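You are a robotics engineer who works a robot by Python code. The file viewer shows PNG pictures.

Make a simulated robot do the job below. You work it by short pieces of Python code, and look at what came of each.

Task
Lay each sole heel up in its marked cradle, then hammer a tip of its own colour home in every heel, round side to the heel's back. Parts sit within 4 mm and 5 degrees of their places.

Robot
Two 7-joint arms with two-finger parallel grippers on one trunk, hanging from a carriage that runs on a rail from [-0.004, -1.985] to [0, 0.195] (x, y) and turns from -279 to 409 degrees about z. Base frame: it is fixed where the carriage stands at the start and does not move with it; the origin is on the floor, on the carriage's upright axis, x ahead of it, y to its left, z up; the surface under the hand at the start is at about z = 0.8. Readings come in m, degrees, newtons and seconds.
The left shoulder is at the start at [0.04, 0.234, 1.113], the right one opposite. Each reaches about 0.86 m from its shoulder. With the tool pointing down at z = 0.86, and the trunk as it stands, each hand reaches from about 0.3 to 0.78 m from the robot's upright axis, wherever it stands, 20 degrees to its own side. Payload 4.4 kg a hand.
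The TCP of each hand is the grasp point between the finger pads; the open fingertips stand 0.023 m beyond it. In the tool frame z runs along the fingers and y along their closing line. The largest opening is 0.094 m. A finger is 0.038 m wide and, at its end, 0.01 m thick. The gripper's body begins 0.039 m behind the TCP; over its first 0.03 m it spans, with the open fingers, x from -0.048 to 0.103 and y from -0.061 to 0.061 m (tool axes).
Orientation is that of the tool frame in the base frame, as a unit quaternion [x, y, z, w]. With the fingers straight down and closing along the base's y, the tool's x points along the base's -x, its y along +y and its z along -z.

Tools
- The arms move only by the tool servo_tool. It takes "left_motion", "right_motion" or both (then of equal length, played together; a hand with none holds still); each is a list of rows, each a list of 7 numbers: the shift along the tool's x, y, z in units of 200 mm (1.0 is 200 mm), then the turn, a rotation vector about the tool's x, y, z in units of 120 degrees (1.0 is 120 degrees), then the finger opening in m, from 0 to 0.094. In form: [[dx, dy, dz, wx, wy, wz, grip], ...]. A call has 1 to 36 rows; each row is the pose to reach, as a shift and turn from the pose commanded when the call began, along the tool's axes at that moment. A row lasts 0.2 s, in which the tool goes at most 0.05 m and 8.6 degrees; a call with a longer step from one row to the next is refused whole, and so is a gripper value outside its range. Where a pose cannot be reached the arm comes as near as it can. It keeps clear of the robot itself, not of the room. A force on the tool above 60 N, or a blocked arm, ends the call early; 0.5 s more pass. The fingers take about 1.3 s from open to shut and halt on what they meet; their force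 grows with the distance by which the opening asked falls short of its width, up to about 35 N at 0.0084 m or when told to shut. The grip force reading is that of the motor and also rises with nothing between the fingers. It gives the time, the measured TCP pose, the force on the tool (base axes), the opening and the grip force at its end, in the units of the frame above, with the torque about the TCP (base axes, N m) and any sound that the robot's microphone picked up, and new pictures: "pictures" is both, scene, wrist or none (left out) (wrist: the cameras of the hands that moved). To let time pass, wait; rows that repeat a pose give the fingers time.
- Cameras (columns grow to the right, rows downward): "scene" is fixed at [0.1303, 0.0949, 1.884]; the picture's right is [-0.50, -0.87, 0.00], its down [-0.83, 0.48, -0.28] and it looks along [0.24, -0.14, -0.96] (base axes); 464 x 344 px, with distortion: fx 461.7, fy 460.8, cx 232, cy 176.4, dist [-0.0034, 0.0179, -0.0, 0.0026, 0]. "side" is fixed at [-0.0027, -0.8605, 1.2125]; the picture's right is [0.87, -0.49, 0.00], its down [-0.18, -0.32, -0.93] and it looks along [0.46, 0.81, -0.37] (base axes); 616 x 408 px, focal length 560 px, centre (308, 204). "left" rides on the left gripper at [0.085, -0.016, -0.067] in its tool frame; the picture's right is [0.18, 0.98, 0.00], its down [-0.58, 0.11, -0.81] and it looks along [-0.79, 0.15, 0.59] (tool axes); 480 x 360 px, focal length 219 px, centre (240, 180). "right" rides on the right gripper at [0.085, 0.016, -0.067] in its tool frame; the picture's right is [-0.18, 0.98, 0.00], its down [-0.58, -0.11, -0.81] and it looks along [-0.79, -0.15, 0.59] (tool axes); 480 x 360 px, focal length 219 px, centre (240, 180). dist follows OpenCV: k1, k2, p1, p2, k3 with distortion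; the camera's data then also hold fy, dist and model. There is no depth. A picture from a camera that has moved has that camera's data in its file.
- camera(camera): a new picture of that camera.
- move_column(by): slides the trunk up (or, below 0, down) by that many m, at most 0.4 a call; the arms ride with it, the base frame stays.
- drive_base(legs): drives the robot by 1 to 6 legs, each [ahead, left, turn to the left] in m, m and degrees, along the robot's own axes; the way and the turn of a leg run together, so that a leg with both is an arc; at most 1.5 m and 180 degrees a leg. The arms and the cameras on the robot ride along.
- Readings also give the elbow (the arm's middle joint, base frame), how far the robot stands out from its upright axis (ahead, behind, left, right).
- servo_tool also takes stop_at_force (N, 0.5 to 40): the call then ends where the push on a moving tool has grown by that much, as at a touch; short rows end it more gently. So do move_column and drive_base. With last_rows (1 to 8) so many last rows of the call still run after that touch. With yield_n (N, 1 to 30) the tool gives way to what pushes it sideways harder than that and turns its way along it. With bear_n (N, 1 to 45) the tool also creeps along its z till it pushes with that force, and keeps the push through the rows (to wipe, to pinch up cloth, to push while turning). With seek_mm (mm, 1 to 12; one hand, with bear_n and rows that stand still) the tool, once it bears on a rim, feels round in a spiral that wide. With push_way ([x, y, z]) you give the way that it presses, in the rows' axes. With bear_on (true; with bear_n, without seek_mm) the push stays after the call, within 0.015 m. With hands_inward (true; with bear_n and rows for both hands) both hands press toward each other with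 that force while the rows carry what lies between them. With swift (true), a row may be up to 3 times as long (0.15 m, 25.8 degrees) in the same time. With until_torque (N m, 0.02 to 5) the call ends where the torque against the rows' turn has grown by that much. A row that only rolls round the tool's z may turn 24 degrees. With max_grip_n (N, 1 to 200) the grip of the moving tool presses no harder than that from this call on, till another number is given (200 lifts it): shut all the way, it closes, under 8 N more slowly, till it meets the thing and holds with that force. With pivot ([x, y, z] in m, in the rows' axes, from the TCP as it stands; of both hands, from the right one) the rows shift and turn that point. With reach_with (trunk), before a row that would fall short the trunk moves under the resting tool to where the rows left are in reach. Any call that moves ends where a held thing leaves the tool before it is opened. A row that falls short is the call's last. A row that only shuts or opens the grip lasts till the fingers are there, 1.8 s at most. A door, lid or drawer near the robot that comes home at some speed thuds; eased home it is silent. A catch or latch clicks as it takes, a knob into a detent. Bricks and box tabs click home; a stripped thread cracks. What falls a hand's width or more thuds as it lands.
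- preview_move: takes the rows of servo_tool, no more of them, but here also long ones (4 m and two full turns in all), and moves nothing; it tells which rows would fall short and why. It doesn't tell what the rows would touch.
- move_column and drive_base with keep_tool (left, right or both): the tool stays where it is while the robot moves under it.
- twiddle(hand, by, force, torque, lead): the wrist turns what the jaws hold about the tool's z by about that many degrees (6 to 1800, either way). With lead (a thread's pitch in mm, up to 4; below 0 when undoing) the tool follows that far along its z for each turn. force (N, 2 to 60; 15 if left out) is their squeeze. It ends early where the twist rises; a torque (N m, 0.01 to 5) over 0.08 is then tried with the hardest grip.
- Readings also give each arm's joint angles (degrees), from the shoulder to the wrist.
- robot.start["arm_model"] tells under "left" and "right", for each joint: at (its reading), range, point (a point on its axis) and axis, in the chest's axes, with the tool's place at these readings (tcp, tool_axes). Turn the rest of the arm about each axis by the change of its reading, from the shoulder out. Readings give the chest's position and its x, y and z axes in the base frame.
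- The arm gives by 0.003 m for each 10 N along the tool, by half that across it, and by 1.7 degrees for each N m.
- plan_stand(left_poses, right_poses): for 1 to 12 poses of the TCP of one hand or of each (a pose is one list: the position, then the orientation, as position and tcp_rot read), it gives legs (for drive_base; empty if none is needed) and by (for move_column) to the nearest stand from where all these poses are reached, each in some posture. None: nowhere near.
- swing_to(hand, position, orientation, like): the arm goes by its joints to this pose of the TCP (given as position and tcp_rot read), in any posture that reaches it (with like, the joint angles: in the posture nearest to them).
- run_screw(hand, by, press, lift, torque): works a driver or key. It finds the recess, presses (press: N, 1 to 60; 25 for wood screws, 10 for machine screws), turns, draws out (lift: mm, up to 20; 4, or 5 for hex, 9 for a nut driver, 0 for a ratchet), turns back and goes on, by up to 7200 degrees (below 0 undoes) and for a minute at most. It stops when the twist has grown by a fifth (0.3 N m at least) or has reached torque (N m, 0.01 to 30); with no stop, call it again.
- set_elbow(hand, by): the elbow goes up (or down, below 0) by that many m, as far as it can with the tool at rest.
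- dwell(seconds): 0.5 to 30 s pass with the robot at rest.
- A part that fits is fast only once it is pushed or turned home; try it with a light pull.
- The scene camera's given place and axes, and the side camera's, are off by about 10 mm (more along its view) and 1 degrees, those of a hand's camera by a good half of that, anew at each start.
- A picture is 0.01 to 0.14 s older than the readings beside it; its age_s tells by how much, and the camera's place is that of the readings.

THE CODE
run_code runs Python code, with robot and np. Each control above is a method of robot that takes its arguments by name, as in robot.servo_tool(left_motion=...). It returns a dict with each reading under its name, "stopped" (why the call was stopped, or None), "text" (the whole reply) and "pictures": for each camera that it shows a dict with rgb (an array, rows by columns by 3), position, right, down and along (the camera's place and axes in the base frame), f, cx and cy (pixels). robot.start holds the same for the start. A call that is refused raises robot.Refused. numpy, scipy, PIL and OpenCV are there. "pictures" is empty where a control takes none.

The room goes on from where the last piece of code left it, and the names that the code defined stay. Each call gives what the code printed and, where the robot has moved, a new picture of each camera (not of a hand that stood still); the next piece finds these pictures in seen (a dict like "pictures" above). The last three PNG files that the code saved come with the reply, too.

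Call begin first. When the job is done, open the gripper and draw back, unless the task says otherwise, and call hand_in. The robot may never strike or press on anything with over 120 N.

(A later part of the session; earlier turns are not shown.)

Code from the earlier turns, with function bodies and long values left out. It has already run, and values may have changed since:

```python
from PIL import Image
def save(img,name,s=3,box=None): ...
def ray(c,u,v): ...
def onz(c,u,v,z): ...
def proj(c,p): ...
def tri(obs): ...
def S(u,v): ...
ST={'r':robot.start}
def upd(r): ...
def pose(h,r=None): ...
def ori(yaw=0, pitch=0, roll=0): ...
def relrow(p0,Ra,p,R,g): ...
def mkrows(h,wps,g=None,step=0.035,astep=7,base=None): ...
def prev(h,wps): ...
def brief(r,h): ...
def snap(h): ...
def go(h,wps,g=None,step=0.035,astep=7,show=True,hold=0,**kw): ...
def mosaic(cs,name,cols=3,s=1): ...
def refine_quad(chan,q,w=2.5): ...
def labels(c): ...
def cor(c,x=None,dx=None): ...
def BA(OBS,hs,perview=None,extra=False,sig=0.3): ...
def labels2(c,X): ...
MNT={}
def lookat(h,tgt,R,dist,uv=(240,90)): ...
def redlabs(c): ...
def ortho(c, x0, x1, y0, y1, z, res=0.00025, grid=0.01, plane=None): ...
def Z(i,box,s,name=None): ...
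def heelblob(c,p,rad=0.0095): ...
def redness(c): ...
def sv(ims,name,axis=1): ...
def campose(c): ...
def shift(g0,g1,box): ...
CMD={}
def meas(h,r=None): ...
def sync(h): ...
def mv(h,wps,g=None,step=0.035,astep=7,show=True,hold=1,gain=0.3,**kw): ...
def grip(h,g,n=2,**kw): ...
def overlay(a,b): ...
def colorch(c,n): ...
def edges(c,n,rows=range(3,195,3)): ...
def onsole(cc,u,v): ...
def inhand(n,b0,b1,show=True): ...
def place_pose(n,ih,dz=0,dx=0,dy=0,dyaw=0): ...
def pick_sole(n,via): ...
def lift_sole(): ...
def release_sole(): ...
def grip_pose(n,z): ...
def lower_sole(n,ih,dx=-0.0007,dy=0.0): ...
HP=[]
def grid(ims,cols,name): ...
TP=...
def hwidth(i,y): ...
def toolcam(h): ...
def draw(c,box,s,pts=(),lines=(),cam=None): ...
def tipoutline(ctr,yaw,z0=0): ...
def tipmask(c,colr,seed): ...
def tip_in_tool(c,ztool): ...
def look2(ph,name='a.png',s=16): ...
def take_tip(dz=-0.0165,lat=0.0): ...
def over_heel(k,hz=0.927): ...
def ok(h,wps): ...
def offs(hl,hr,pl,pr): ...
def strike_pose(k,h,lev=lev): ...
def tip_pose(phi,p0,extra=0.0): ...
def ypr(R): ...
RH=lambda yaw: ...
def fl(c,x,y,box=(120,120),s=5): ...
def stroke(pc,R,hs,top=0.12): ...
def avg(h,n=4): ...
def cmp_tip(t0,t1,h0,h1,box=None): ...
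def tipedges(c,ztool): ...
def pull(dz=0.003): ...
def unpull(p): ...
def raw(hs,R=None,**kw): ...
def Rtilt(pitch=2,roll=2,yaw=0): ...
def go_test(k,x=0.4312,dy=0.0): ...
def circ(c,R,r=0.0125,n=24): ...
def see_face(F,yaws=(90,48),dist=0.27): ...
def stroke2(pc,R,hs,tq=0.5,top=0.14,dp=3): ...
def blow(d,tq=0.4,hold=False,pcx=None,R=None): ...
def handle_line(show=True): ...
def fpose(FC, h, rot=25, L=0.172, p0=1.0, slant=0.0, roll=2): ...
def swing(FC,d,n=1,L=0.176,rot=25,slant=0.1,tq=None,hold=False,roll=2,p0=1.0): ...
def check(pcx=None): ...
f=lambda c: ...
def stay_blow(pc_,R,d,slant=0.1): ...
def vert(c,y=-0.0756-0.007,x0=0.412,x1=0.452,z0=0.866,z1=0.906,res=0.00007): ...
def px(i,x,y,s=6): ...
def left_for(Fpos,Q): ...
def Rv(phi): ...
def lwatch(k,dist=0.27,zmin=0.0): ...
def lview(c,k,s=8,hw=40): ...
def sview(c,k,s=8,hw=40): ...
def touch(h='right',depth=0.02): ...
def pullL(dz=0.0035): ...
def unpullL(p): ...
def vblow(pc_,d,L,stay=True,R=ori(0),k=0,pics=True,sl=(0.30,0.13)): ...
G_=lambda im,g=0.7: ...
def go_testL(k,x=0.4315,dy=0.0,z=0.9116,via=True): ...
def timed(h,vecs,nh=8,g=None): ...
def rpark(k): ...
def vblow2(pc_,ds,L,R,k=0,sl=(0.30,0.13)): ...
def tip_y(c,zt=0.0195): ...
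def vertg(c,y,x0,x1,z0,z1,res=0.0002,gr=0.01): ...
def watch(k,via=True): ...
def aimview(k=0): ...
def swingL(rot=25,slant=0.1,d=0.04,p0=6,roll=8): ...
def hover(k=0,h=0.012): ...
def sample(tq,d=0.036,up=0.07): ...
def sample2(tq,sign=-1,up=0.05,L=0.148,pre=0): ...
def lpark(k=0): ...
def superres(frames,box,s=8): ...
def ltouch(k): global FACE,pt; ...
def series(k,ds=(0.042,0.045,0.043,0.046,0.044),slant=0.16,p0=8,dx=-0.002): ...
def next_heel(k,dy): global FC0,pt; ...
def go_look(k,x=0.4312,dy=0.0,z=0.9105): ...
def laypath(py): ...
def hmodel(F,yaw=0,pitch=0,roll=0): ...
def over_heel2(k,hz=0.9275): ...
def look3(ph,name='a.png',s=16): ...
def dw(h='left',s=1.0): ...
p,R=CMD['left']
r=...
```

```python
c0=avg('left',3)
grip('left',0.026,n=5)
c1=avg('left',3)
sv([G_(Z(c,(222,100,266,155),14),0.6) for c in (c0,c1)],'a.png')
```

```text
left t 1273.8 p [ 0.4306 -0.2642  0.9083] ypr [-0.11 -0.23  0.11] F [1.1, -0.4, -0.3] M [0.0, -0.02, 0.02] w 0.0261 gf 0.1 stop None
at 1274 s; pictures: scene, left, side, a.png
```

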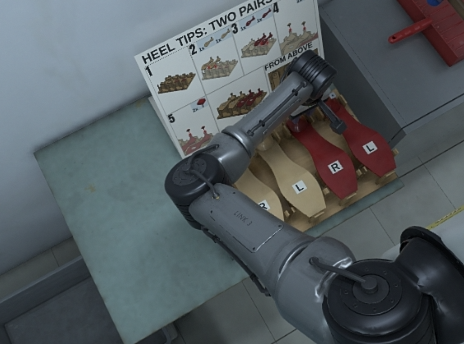

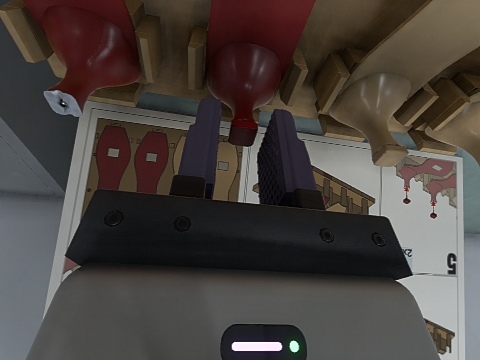

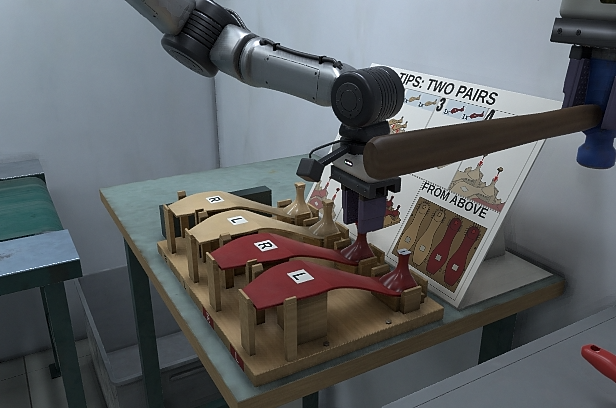

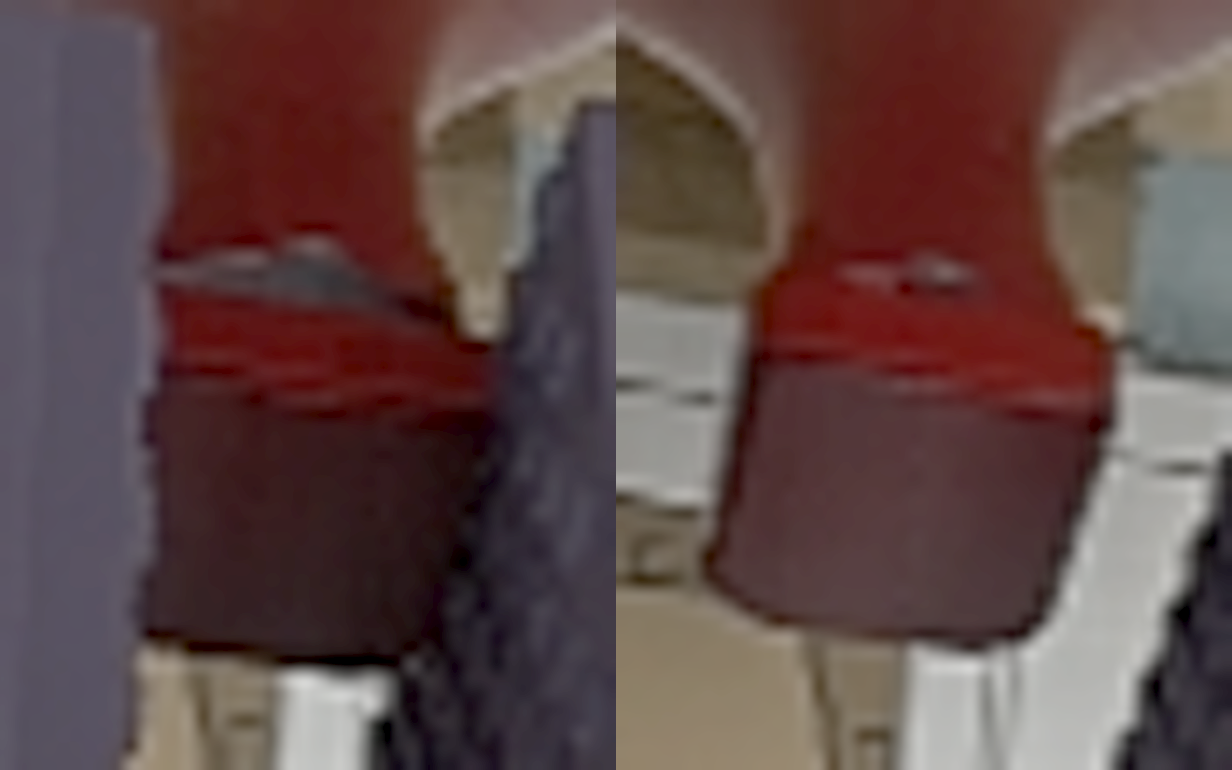

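```python
REF2=(c1,CMD['left'])
p,R=CMD['left'];t=TP[1]
mv('left',[([p[0],p[1],0.93],R),([p[0],p[1],0.99],R)],step=0.008,hold=1)
w=[([0.38,-0.08,1.0],ori(30)),([t[0],t[1],1.0],ori(90)),([t[0],t[1],0.91],ori(90))]
if ok('left',w):
    mv('left',w[:2],g=0.026,step=0.03,astep=7,hold=1)
    mv('left',w[2:],step=0.015,hold=4)
    r=mv('left',[([t[0],t[1],0.897],ori(90))],step=0.002,stop_at_force=3,hold=3,gain=0)
    c=avg('left',2);print(tip_in_tool(c,0.033));Image.fromarray(np.hstack([G_(Z(c,(190,60,300,170),5))[:520,:520],tipedges(c,0.033)])).save('a.png')
```

```text
left t 1276.4 p [ 0.432  -0.2639  0.9907] ypr [-0.05 -0.13  0.06] F [-0.3, -0.7, 0.9] M [0.01, 0.0, -0.02] w 0.0261 gf 0.0 stop None {}
left t 1280.2 p [0.2946 0.0208 1.0004] ypr [90.23  0.43  0.22] F [0.2, -0.1, -0.2] M [-0.02, 0.01, -0.01] w 0.0261 gf 0.0 stop None {}
left t 1282.4 p [0.295  0.0205 0.9101] ypr [90.08 -0.12  0.07] F [0.4, -0.6, 0.4] M [0.01, -0.02, 0.03] w 0.0261 gf 0.0 stop None {}
left t 1284.6 p [0.2941 0.0219 0.8962] ypr [90.13 -0.04  0.05] F [-0.3, 0.4, 0.5] M [0.0, -0.03, -0.02] w 0.0261 gf 0.1 stop None {}
{'xfar': np.float64(-0.007377714573533534), 'y': np.float64(-6.3275294402325225e-06), 'w': np.float64(0.015787311935716003), 'ang': np.float64(-3.399618632911869)}
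at 1285 s; pictures: scene, left, side, a.png
```

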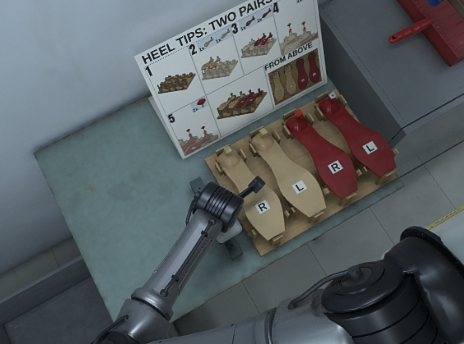

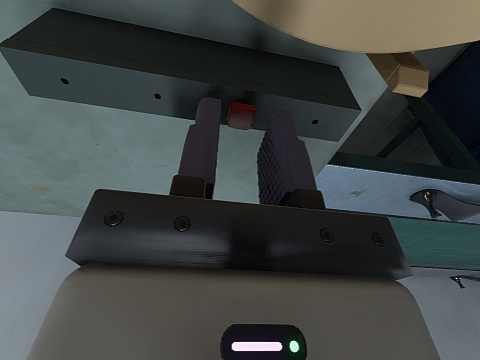

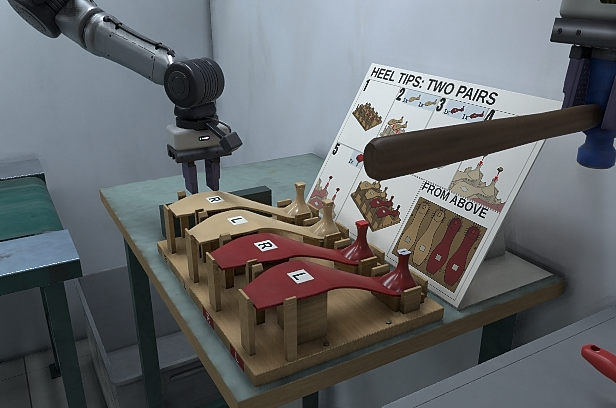

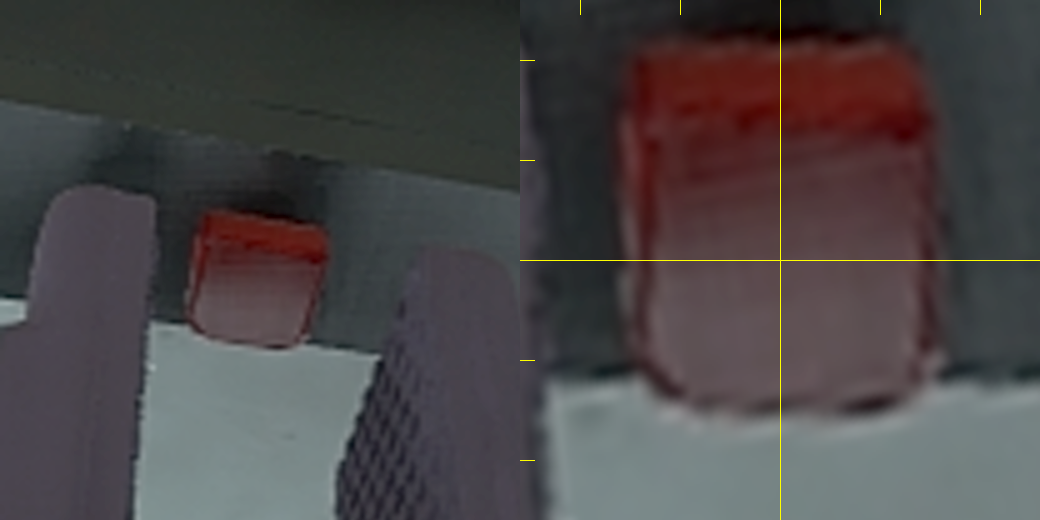

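```python
p,R=CMD['left'];mv('left',[(p+R.apply([0,-0.0005,0]),R)],hold=1,gain=0,show=False)
b=take_tip()
```

```text
left t 1287.5 p [0.2947 0.0213 0.8806] ypr [90.11 -0.06  0.03] F [-0.8, 1.1, -0.1] M [0.03, -0.01, 0.02] w 0.0261 gf 0.0 stop None {}
{'xfar': np.float64(-0.006945812733863646), 'y': np.float64(0.0007786270289370295), 'w': np.float64(0.014558900426835187), 'ang': np.float64(-1.7909331242121398)}
left t 1289.3 p [0.294  0.0218 0.8819] ypr [90.08 -0.16  0.16] F [0.8, 0.4, -0.5] M [-0.04, -0.01, 0.01] w 0.0144 gf 14.5 stop None
left t 1292.5 p [0.295  0.0216 0.9001] ypr [90.08 -0.16  0.14] F [-0.8, 0.8, -0.3] M [-0.01, 0.06, 0.0] w 0.0144 gf 13.8 stop None {}
left t 1293.9 p [0.2961 0.0208 0.9448] ypr [90.11 -0.08  0.07] F [0.0, 0.7, 0.2] M [0.02, -0.02, 0.01] w 0.0144 gf 13.7 stop None {}
at 1294 s; pictures: scene, left, side, a.png
```

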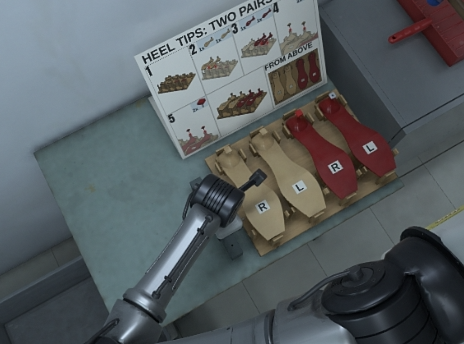

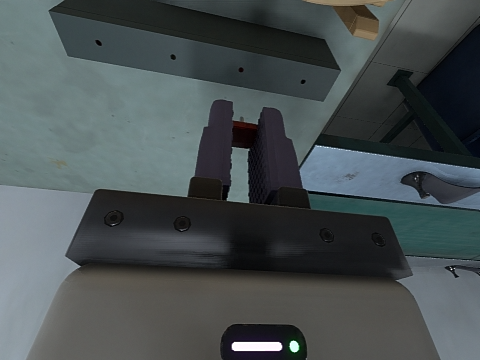

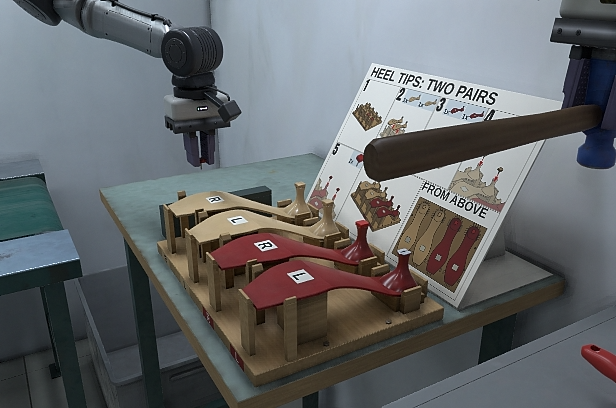

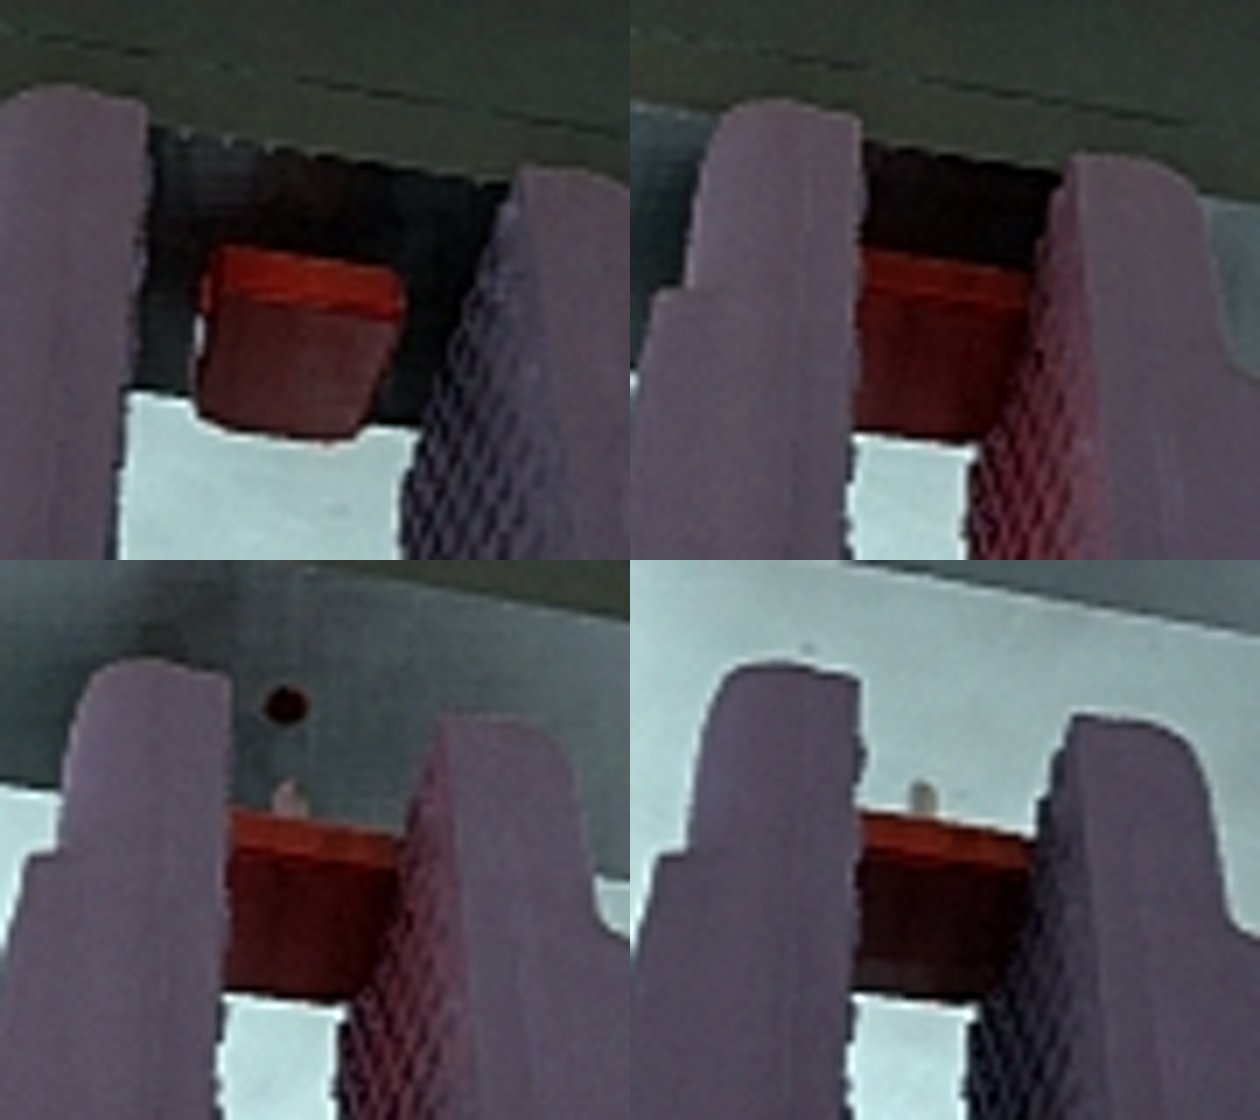

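```python
p,R=CMD['left']
w=[([p[0],p[1],1.0],ori(90)),([0.38,-0.08,1.0],ori(30)),([0.42,-0.25,1.0],ori(0))]
if ok('left',w):
    mv('left',w,step=0.025,hold=1)
    over_heel2(3,0.9255);pk=look3(HP[3])
print(ST['r']['text'])
```

```text
left t 1298.3 p [ 0.4196 -0.2495  0.9998] ypr [ 0.18 -0.05  0.02] F [-0.2, -0.6, -0.3] M [0.0, 0.01, 0.01] w 0.0144 gf 13.1 stop None {}
left t 1300.6 p [ 0.4294 -0.357   0.9357] ypr [-0.29  0.06  0.21] F [1.0, 0.7, -0.3] M [0.01, 0.02, -0.01] w 0.0144 gf 13.8 stop None {}
left t 1302.6 p [ 0.4305 -0.3574  0.9261] ypr [-0.28  0.06  0.13] F [-1.1, 0.3, 0.0] M [0.03, 0.01, 0.01] w 0.0144 gf 13.7 stop None {}
time: 1302.6
left_position: [0.4305, -0.3574, 0.9254]
left_tcp_rot: [0.003, 1.0, 0.001, 0.0]
left_ft_force: [-1.1, 0.3, 0.0]
left_mean force: [-0.17, -0.13, -0.17]
left_moment: [0.03, 0.01, 0.01]
left_grip_width: 0.0144
left_grip_force: 13.7
left_joint angles: [50.0, 3.6, -83.6, 80.8, 50.1, -86.8, 75.8]
left_elbow: [0.33, -0.0495, 1.1284]
right_position: [0.4498, -0.5764, 1.1198]
right_tcp_rot: [0.0, 0.998, 0.001, -0.067]
right_ft_force: [0.8, 0.2, -5.0]
right_mean force: [-0.02, 0.26, -4.73]
right_moment: [0.01, -0.09, -0.02]
right_grip_width: 0.0284
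right_grip_force: 35.0
right_joint angles: [59.5, 56.8, -64.9, 111.7, 80.7, -99.6, 51.2]
right_elbow: [0.2421, -0.8075, 1.2619]
left joints allow a turn about the tool's z of: [260.0, -120.0]
trunk travel left (down, up): [-0.504, 0.266]
robot x, y, heading: [-0.0049, -0.2736, -0.1]
stands out: [0.532, 0.094, 0.301, 0.611]
chest position: [-0.0006, -0.2748, 1.3667]
chest axes: [[1.0, -0.002, -0.0002], [0.002, 1.0, 0.0001], [0.0002, -0.0002, 1.0]]
at 1303 s; pictures: scene, left, side, a.png
```

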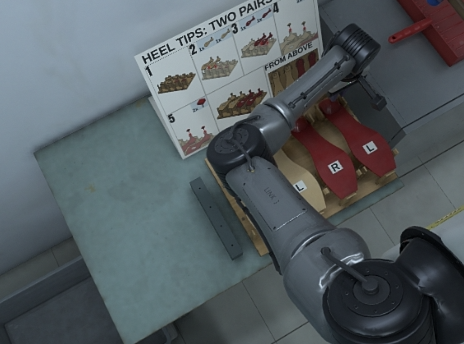

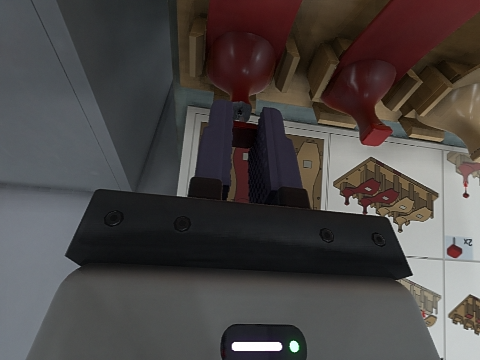

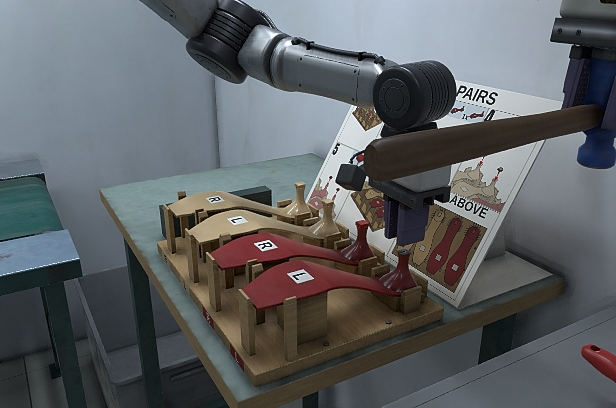

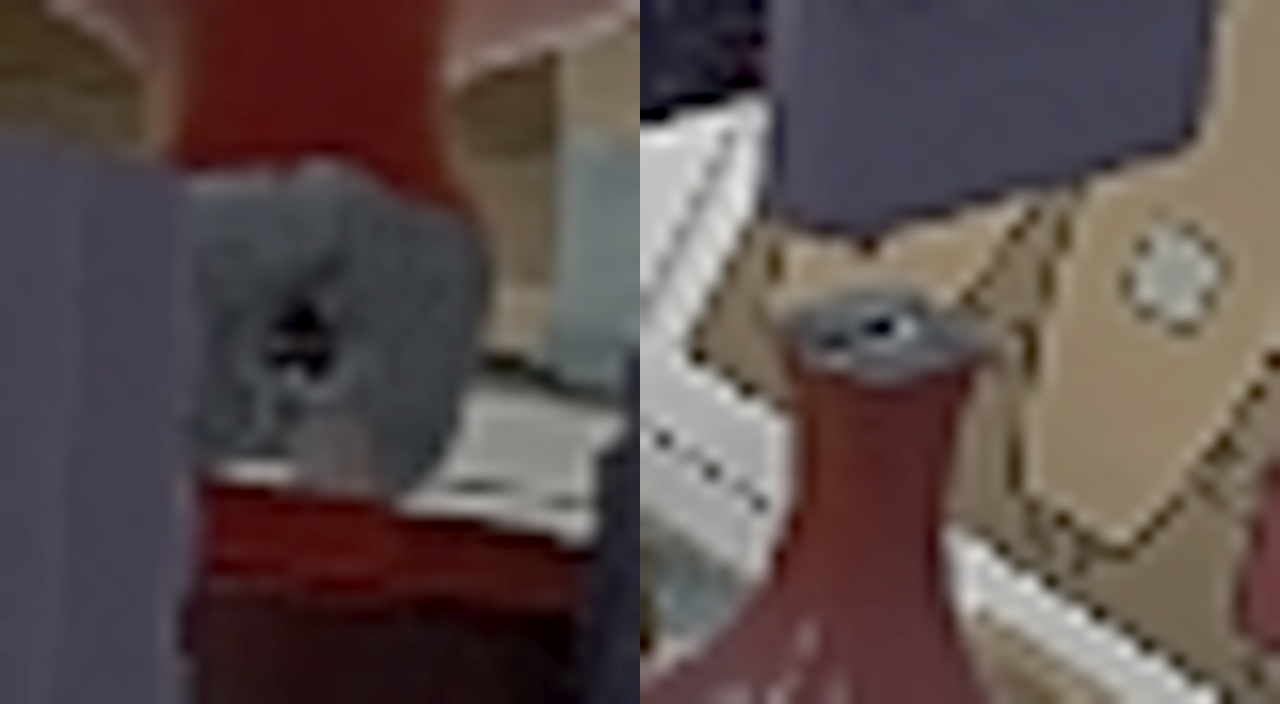

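```python
ph,d=offs((303,345),(879,328),(333,436),(866,250))
p,R=CMD['left']
r=mv('left',[(p+[d[0],d[1],0],R),(p+[d[0],d[1],d[2]+0.002],R)],step=0.0007,stop_at_force=2.5,hold=3,gain=0)
pk=look3(HP[3])
```

```text
[ 0.4254 -0.3571  0.8889] [3.27, 3.27] [ 0.424  -0.3563  0.896 ] [3.18, 3.18] [ 1.426  -0.7696 -7.0082]
left t 1305.6 p [ 0.4319 -0.3575  0.921 ] ypr [-0.34  0.05  0.09] F [-0.8, 0.2, -0.7] M [0.01, 0.0, 0.0] w 0.0144 gf 13.9 stop None {}
at 1306 s; pictures: scene, left, side, a.png
```

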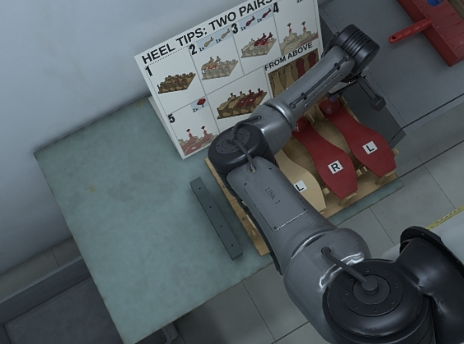

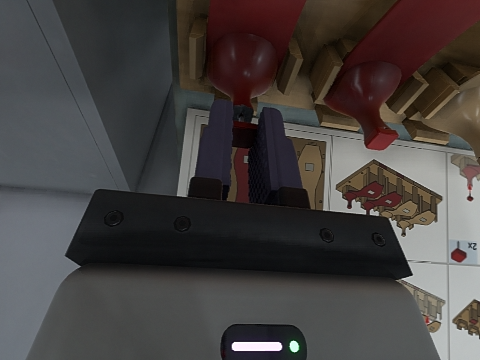

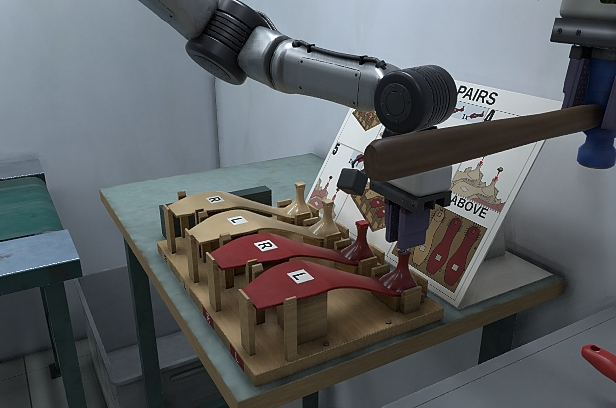

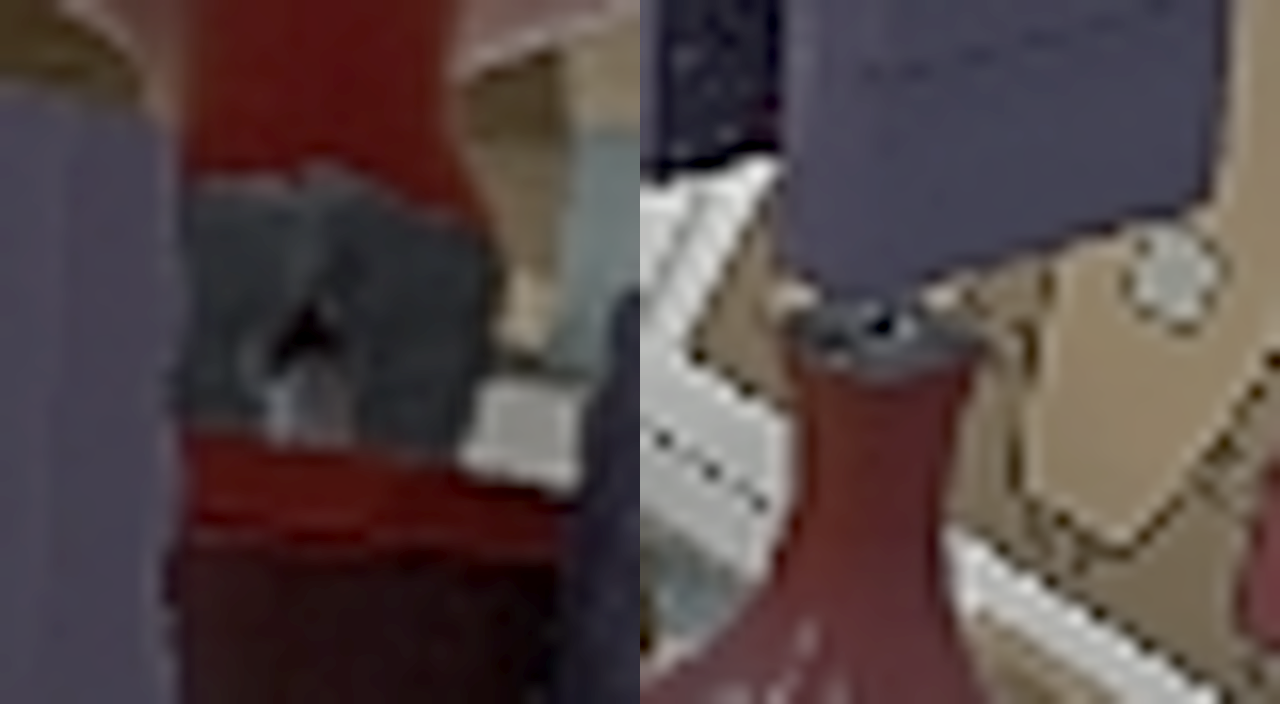

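```python
p,R=CMD['left']
r=mv('left',[(p+[-0.0004,0,0],R),([p[0]-0.0004,p[1],0.9135],R)],step=0.0005,stop_at_force=3,hold=2,gain=0);dw()
pk=look3(HP[3],'b.png')
if not r['stopped']:
    p,R=CMD['left']
    r=mv('left',[([p[0],p[1],0.9075],R)],step=0.0005,stop_at_force=3,hold=2,gain=0);dw()
    pk=look3(HP[3])
```

```text
left t 1309.2 p [ 0.4311 -0.3568  0.9151] ypr [-0.32 -0.05  0.1 ] F [0.2, -0.3, 1.1] M [-0.04, 0.03, 0.03] w 0.0144 gf 13.7 stop None {}
[ 0.431  -0.3568  0.9151] [1.0, -0.2, 1.4] [-0.01, -0.06, 0.0]
left t 1313.2 p [ 0.4311 -0.3579  0.9078] ypr [-0.28  0.16 -0.21] F [1.4, -0.8, 1.6] M [-0.01, -0.01, 0.0] w 0.0144 gf 13.4 stop None {}
[ 0.4311 -0.3579  0.9078] [0.1, 0.0, 0.6] [0.01, -0.03, -0.02]
at 1314 s; pictures: scene, left, side, b.png, a.png
```

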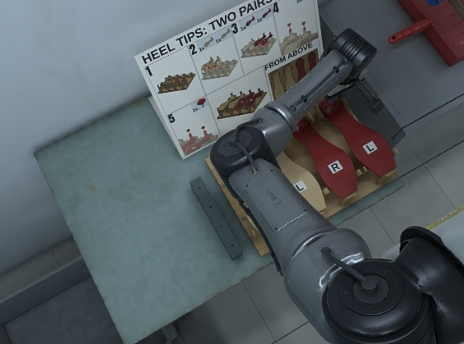

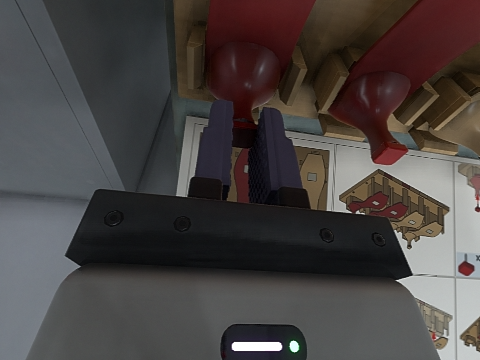

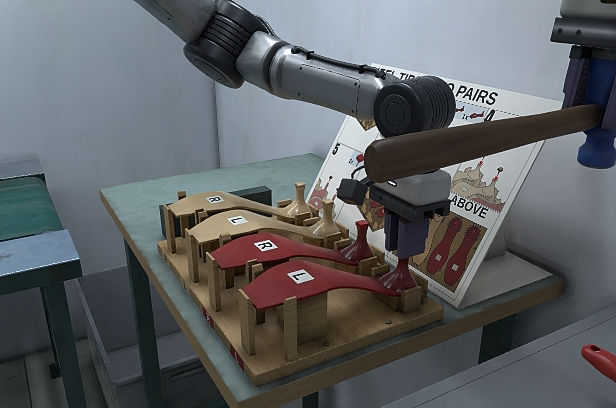

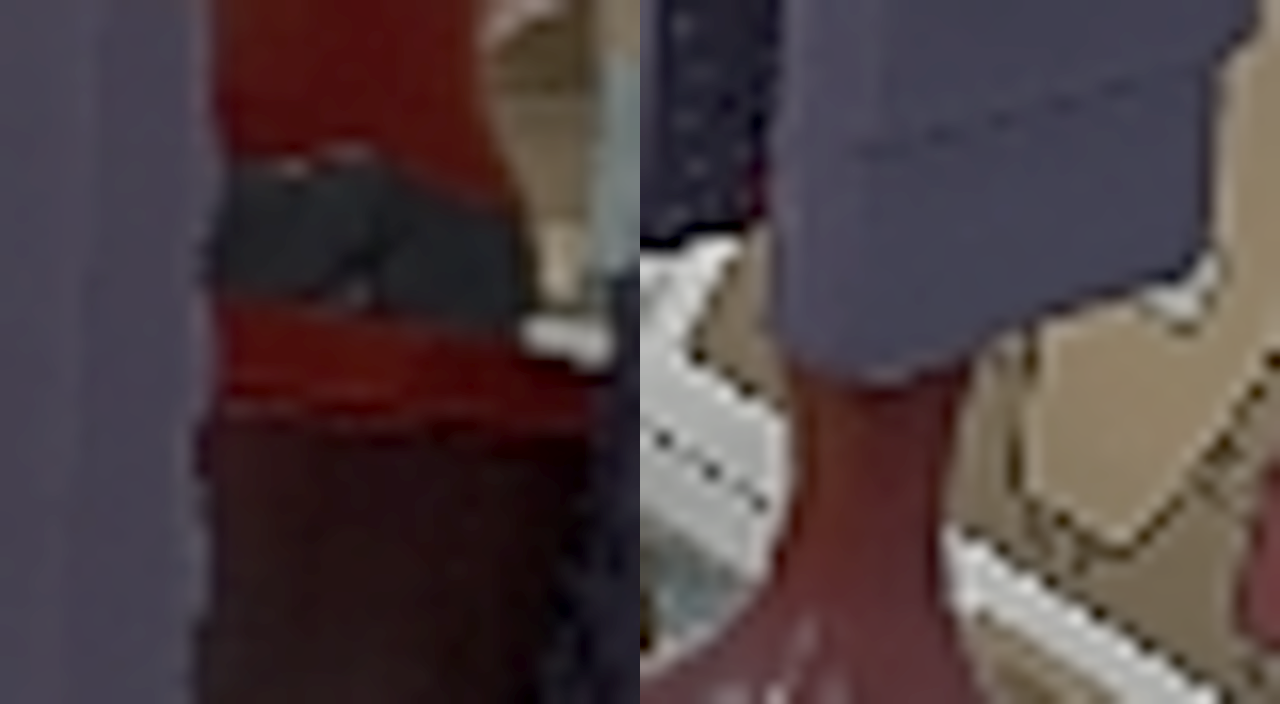

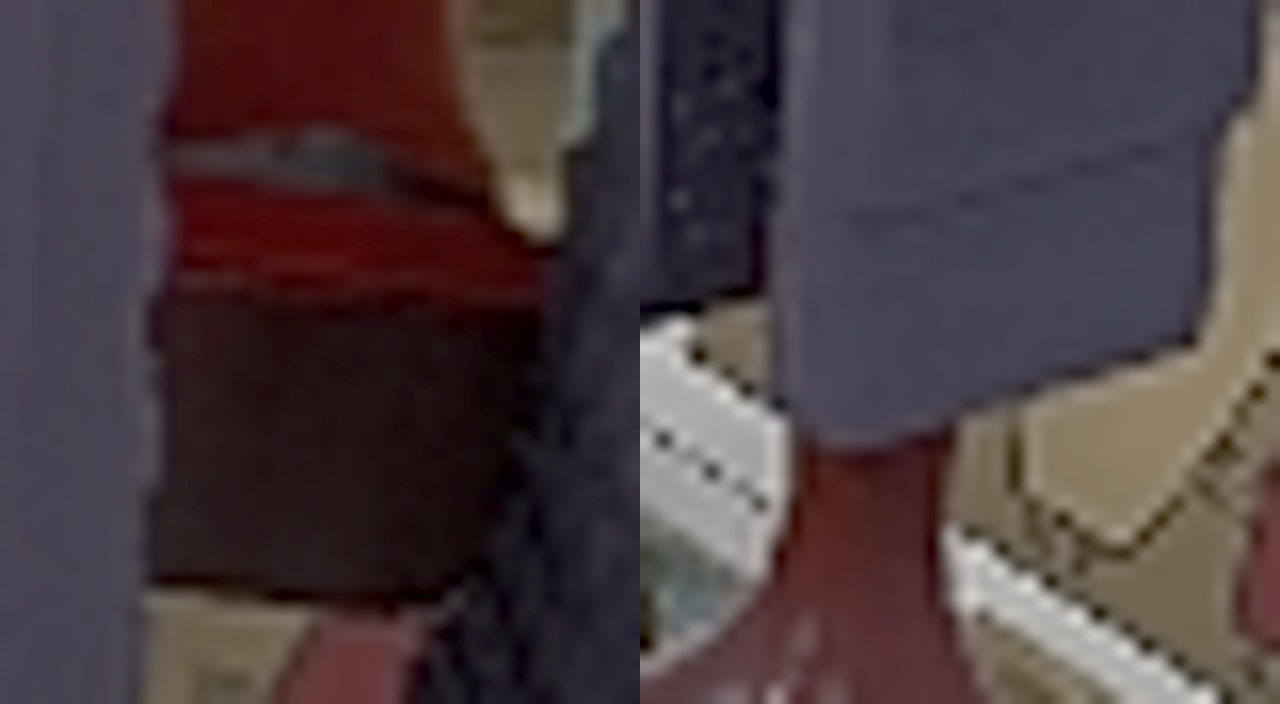

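```python
c0=avg('left',3)
grip('left',0.026,n=5)
c1=avg('left',3);REF3=(c1,CMD['left'])
sv([G_(Z(c,(222,100,266,155),14),0.6) for c in (c0,c1)],'b.png')
p,R=CMD['left']
mv('left',[([p[0],p[1],0.93],R),([p[0],p[1],0.975],R)],step=0.008,hold=1)
for pit,dist,uv in ((-25,0.13,(243,150)),(-30,0.13,(243,160)),(-35,0.13,(243,170))):
    v=lookat('left',HP[2]+[0,0,0.002],ori(0,pit),dist,uv);cp=v[0]+v[1].apply(MNT['left'][0]);d=HP[2]-cp
    print(pit,v[0],cp,np.degrees(np.arctan2(-d[2],np.hypot(d[0],d[1]))),[np.round(v[0]+v[1].apply(q),3) for q in ([0.019,0,0.023],[-0.019,0,0.023],[0.103,0,-0.039],[0.103,0,-0.069],[0.035,0,-0.039])])
```

```text
left t 1315.8 p [ 0.4302 -0.3572  0.9074] ypr [-0.23  0.23 -0.23] F [0.5, 0.5, -0.4] M [0.03, 0.01, 0.03] w 0.0262 gf 0.0 stop None
left t 1318.0 p [ 0.4315 -0.3573  0.9759] ypr [-0.24  0.2  -0.25] F [0.1, 0.3, 0.1] M [-0.01, 0.02, -0.01] w 0.0262 gf 0.1 stop None {}
-25 [ 0.415  -0.2649  0.904 ] [ 0.3104 -0.2808  0.9293] 20.251984223928208 [array([ 0.407, -0.265,  0.875]), array([ 0.442, -0.265,  0.891]), array([ 0.305, -0.265,  0.896]), array([ 0.292, -0.265,  0.923]), array([ 0.367, -0.265,  0.925])]
-30 [ 0.4123 -0.2656  0.8969] [ 0.3058 -0.2815  0.9129] 12.769938135971449 [array([ 0.407, -0.266,  0.867]), array([ 0.44 , -0.266,  0.886]), array([ 0.304, -0.266,  0.879]), array([ 0.289, -0.266,  0.905]), array([ 0.362, -0.266,  0.913])]
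-35 [ 0.4109 -0.2663  0.8893] [ 0.3035 -0.2822  0.896 ] 5.256122353956871 [array([ 0.409, -0.266,  0.86 ]), array([ 0.44 , -0.266,  0.881]), array([ 0.304, -0.266,  0.862]), array([ 0.287, -0.266,  0.887]), array([ 0.36 , -0.266,  0.901])]
at 1318 s; pictures: scene, left, side, b.png
```

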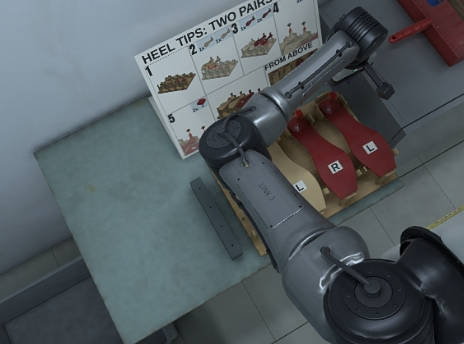

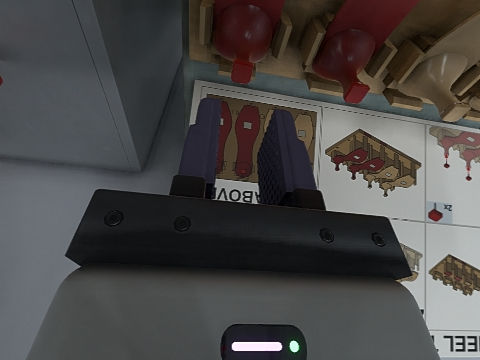

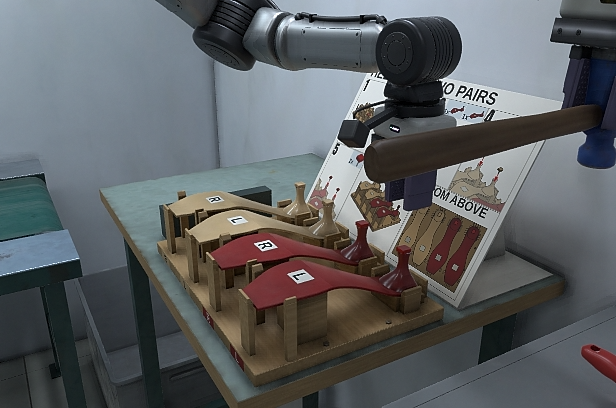

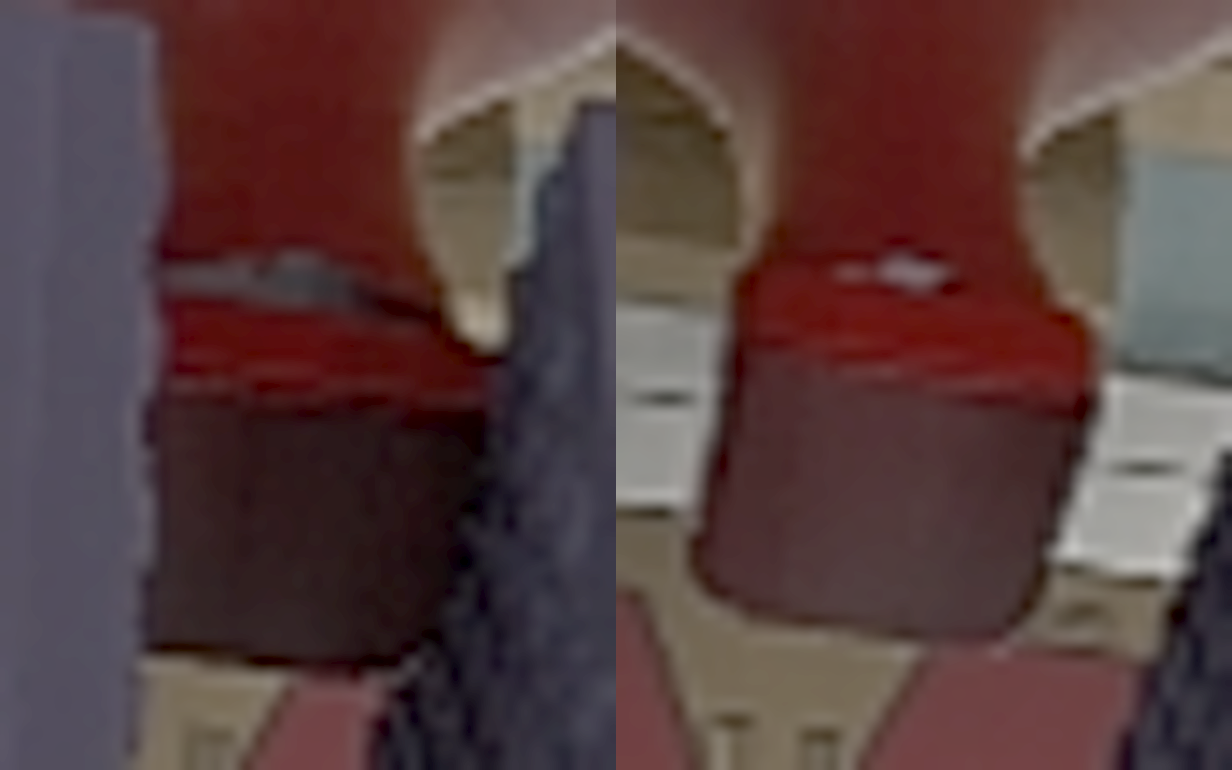

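```python
RL=ori(0,-28);pL=np.array([0.412,-0.259,0.908])
w=[([0.42,-0.27,0.975],ori(0,-15)),(pL+[0,0,0.04],RL),(pL,RL)]
if ok('left',w):
    mv('left',w[:2],g=0.05,step=0.02,hold=2)
    r=mv('left',w[2:],step=0.003,stop_at_force=3,hold=3)
    cL0=avg('left',4);u,v=np.round(proj(cor(cL0),HP[2])).astype(int)
    Image.fromarray(G_(Z(cL0,(u-30,v-30,u+30,v+25),16),0.6)[::-1,::-1].copy()).save('a.png')
```

```text
left t 1320.0 p [ 0.4118 -0.2601  0.9478] ypr [  0.02 -28.18  -0.14] F [-0.1, 0.5, -0.9] M [-0.02, 0.04, 0.02] w 0.0505 gf 0.1 stop None {}
left t 1323.5 p [ 0.4116 -0.2585  0.908 ] ypr [  0.06 -28.11  -0.06] F [-0.7, -0.1, -0.9] M [0.0, 0.03, 0.0] w 0.0505 gf 0.1 stop None {}
at 1324 s; pictures: scene, left, side, a.png
```

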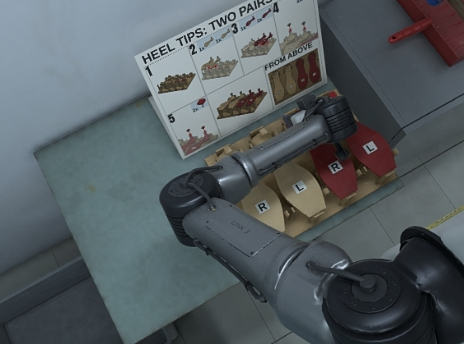

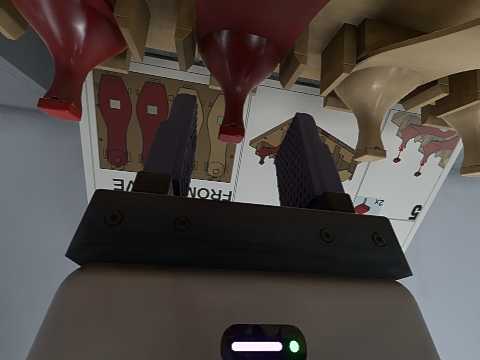

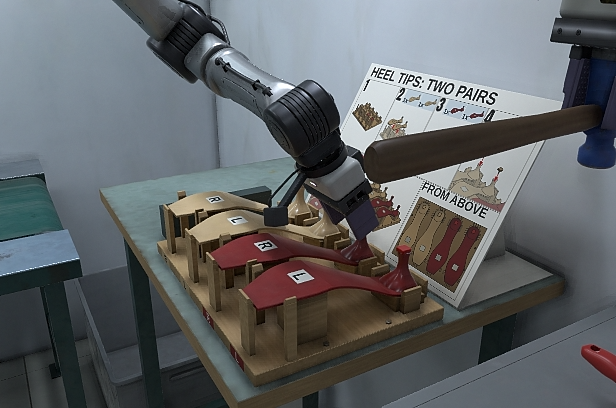

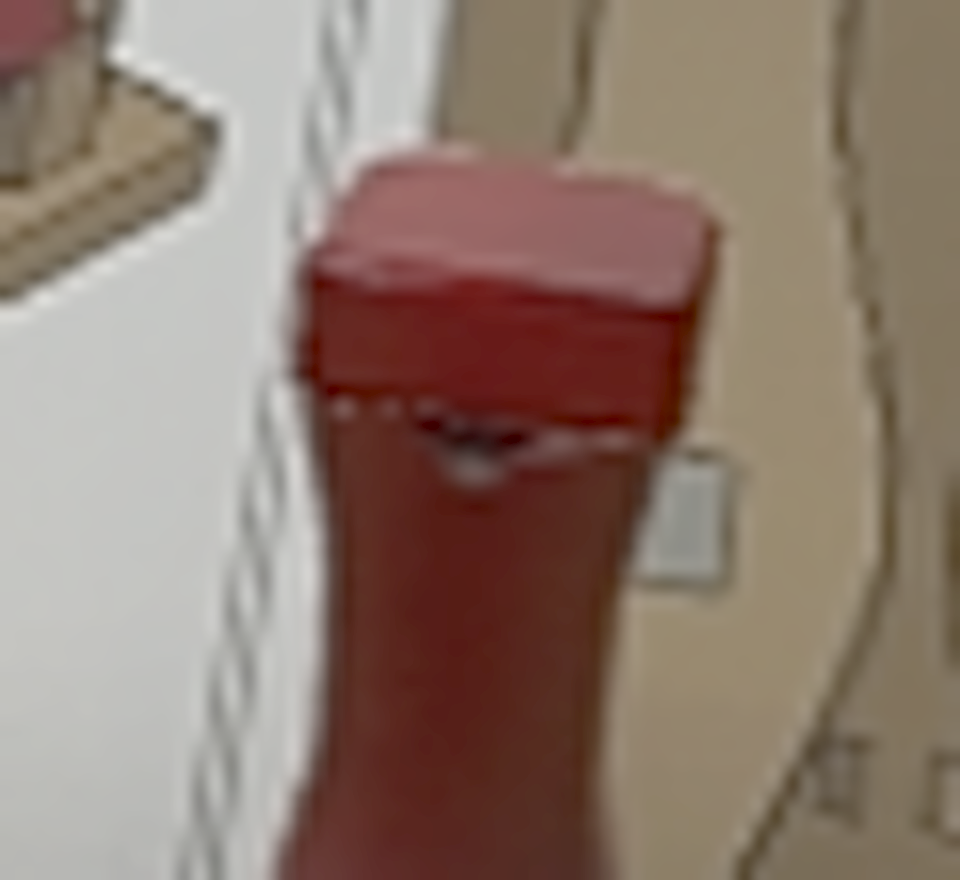

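```python
mv('left',[(pL+[0,0,0.06],RL),([0.41,-0.20,1.0],ori(-20,-15)),([0.40,-0.10,1.01],ori(-50,-12))],step=0.02,hold=1)
lwatch(2)
h=HP[2];RB=ori(0,9)
w=[([0.44,-0.40,1.08],RB),([h[0]+0.003,h[1],1.03],RB),([h[0]+0.003,h[1],0.965],RB)]
if ok('right',w):
    mv('right',w,step=0.02,hold=3)
    PC=touch();print(PC)
    lc=snap('left');sd=snap('side');sv([lview(lc,2,6,50),sview(sd,2,6,50)],'a.png')
```

```text
left t 1326.7 p [ 0.3999 -0.1006  1.0102] ypr [-50.03 -12.29  -0.35] F [-0.3, -0.1, 0.0] M [-0.01, -0.02, 0.03] w 0.0505 gf 0.1 stop None {}
[ 0.3895 -0.1158  0.9684]
left t 1328.8 p [ 0.3899 -0.1158  0.9687] ypr [-79.96 -21.86   0.05] F [-0.3, 0.8, 0.5] M [0.0, -0.02, 0.02] w 0.0938 gf 0.0 stop None {}
right t 1333.8 p [ 0.4348 -0.2623  0.9645] ypr [0.05 8.97 0.17] F [0.5, 0.9, -4.2] M [0.0, -0.06, -0.01] w 0.0284 gf 34.9 stop None {}
right t 1338.7 p [ 0.4353 -0.2614  0.9509] ypr [-0.05  9.01  0.25] F [-1.1, 0.2, -3.0] M [0.0, -0.11, -0.03] w 0.0284 gf 34.7 stop stopped in row 22 (right hand): the force on the tool changed by as much as was asked; the commanded pose now lies on the row's line, as far along as the tool got {}
[ 0.4353 -0.2614  0.9509]
at 1339 s; pictures: scene, right, left, side, a.png
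```

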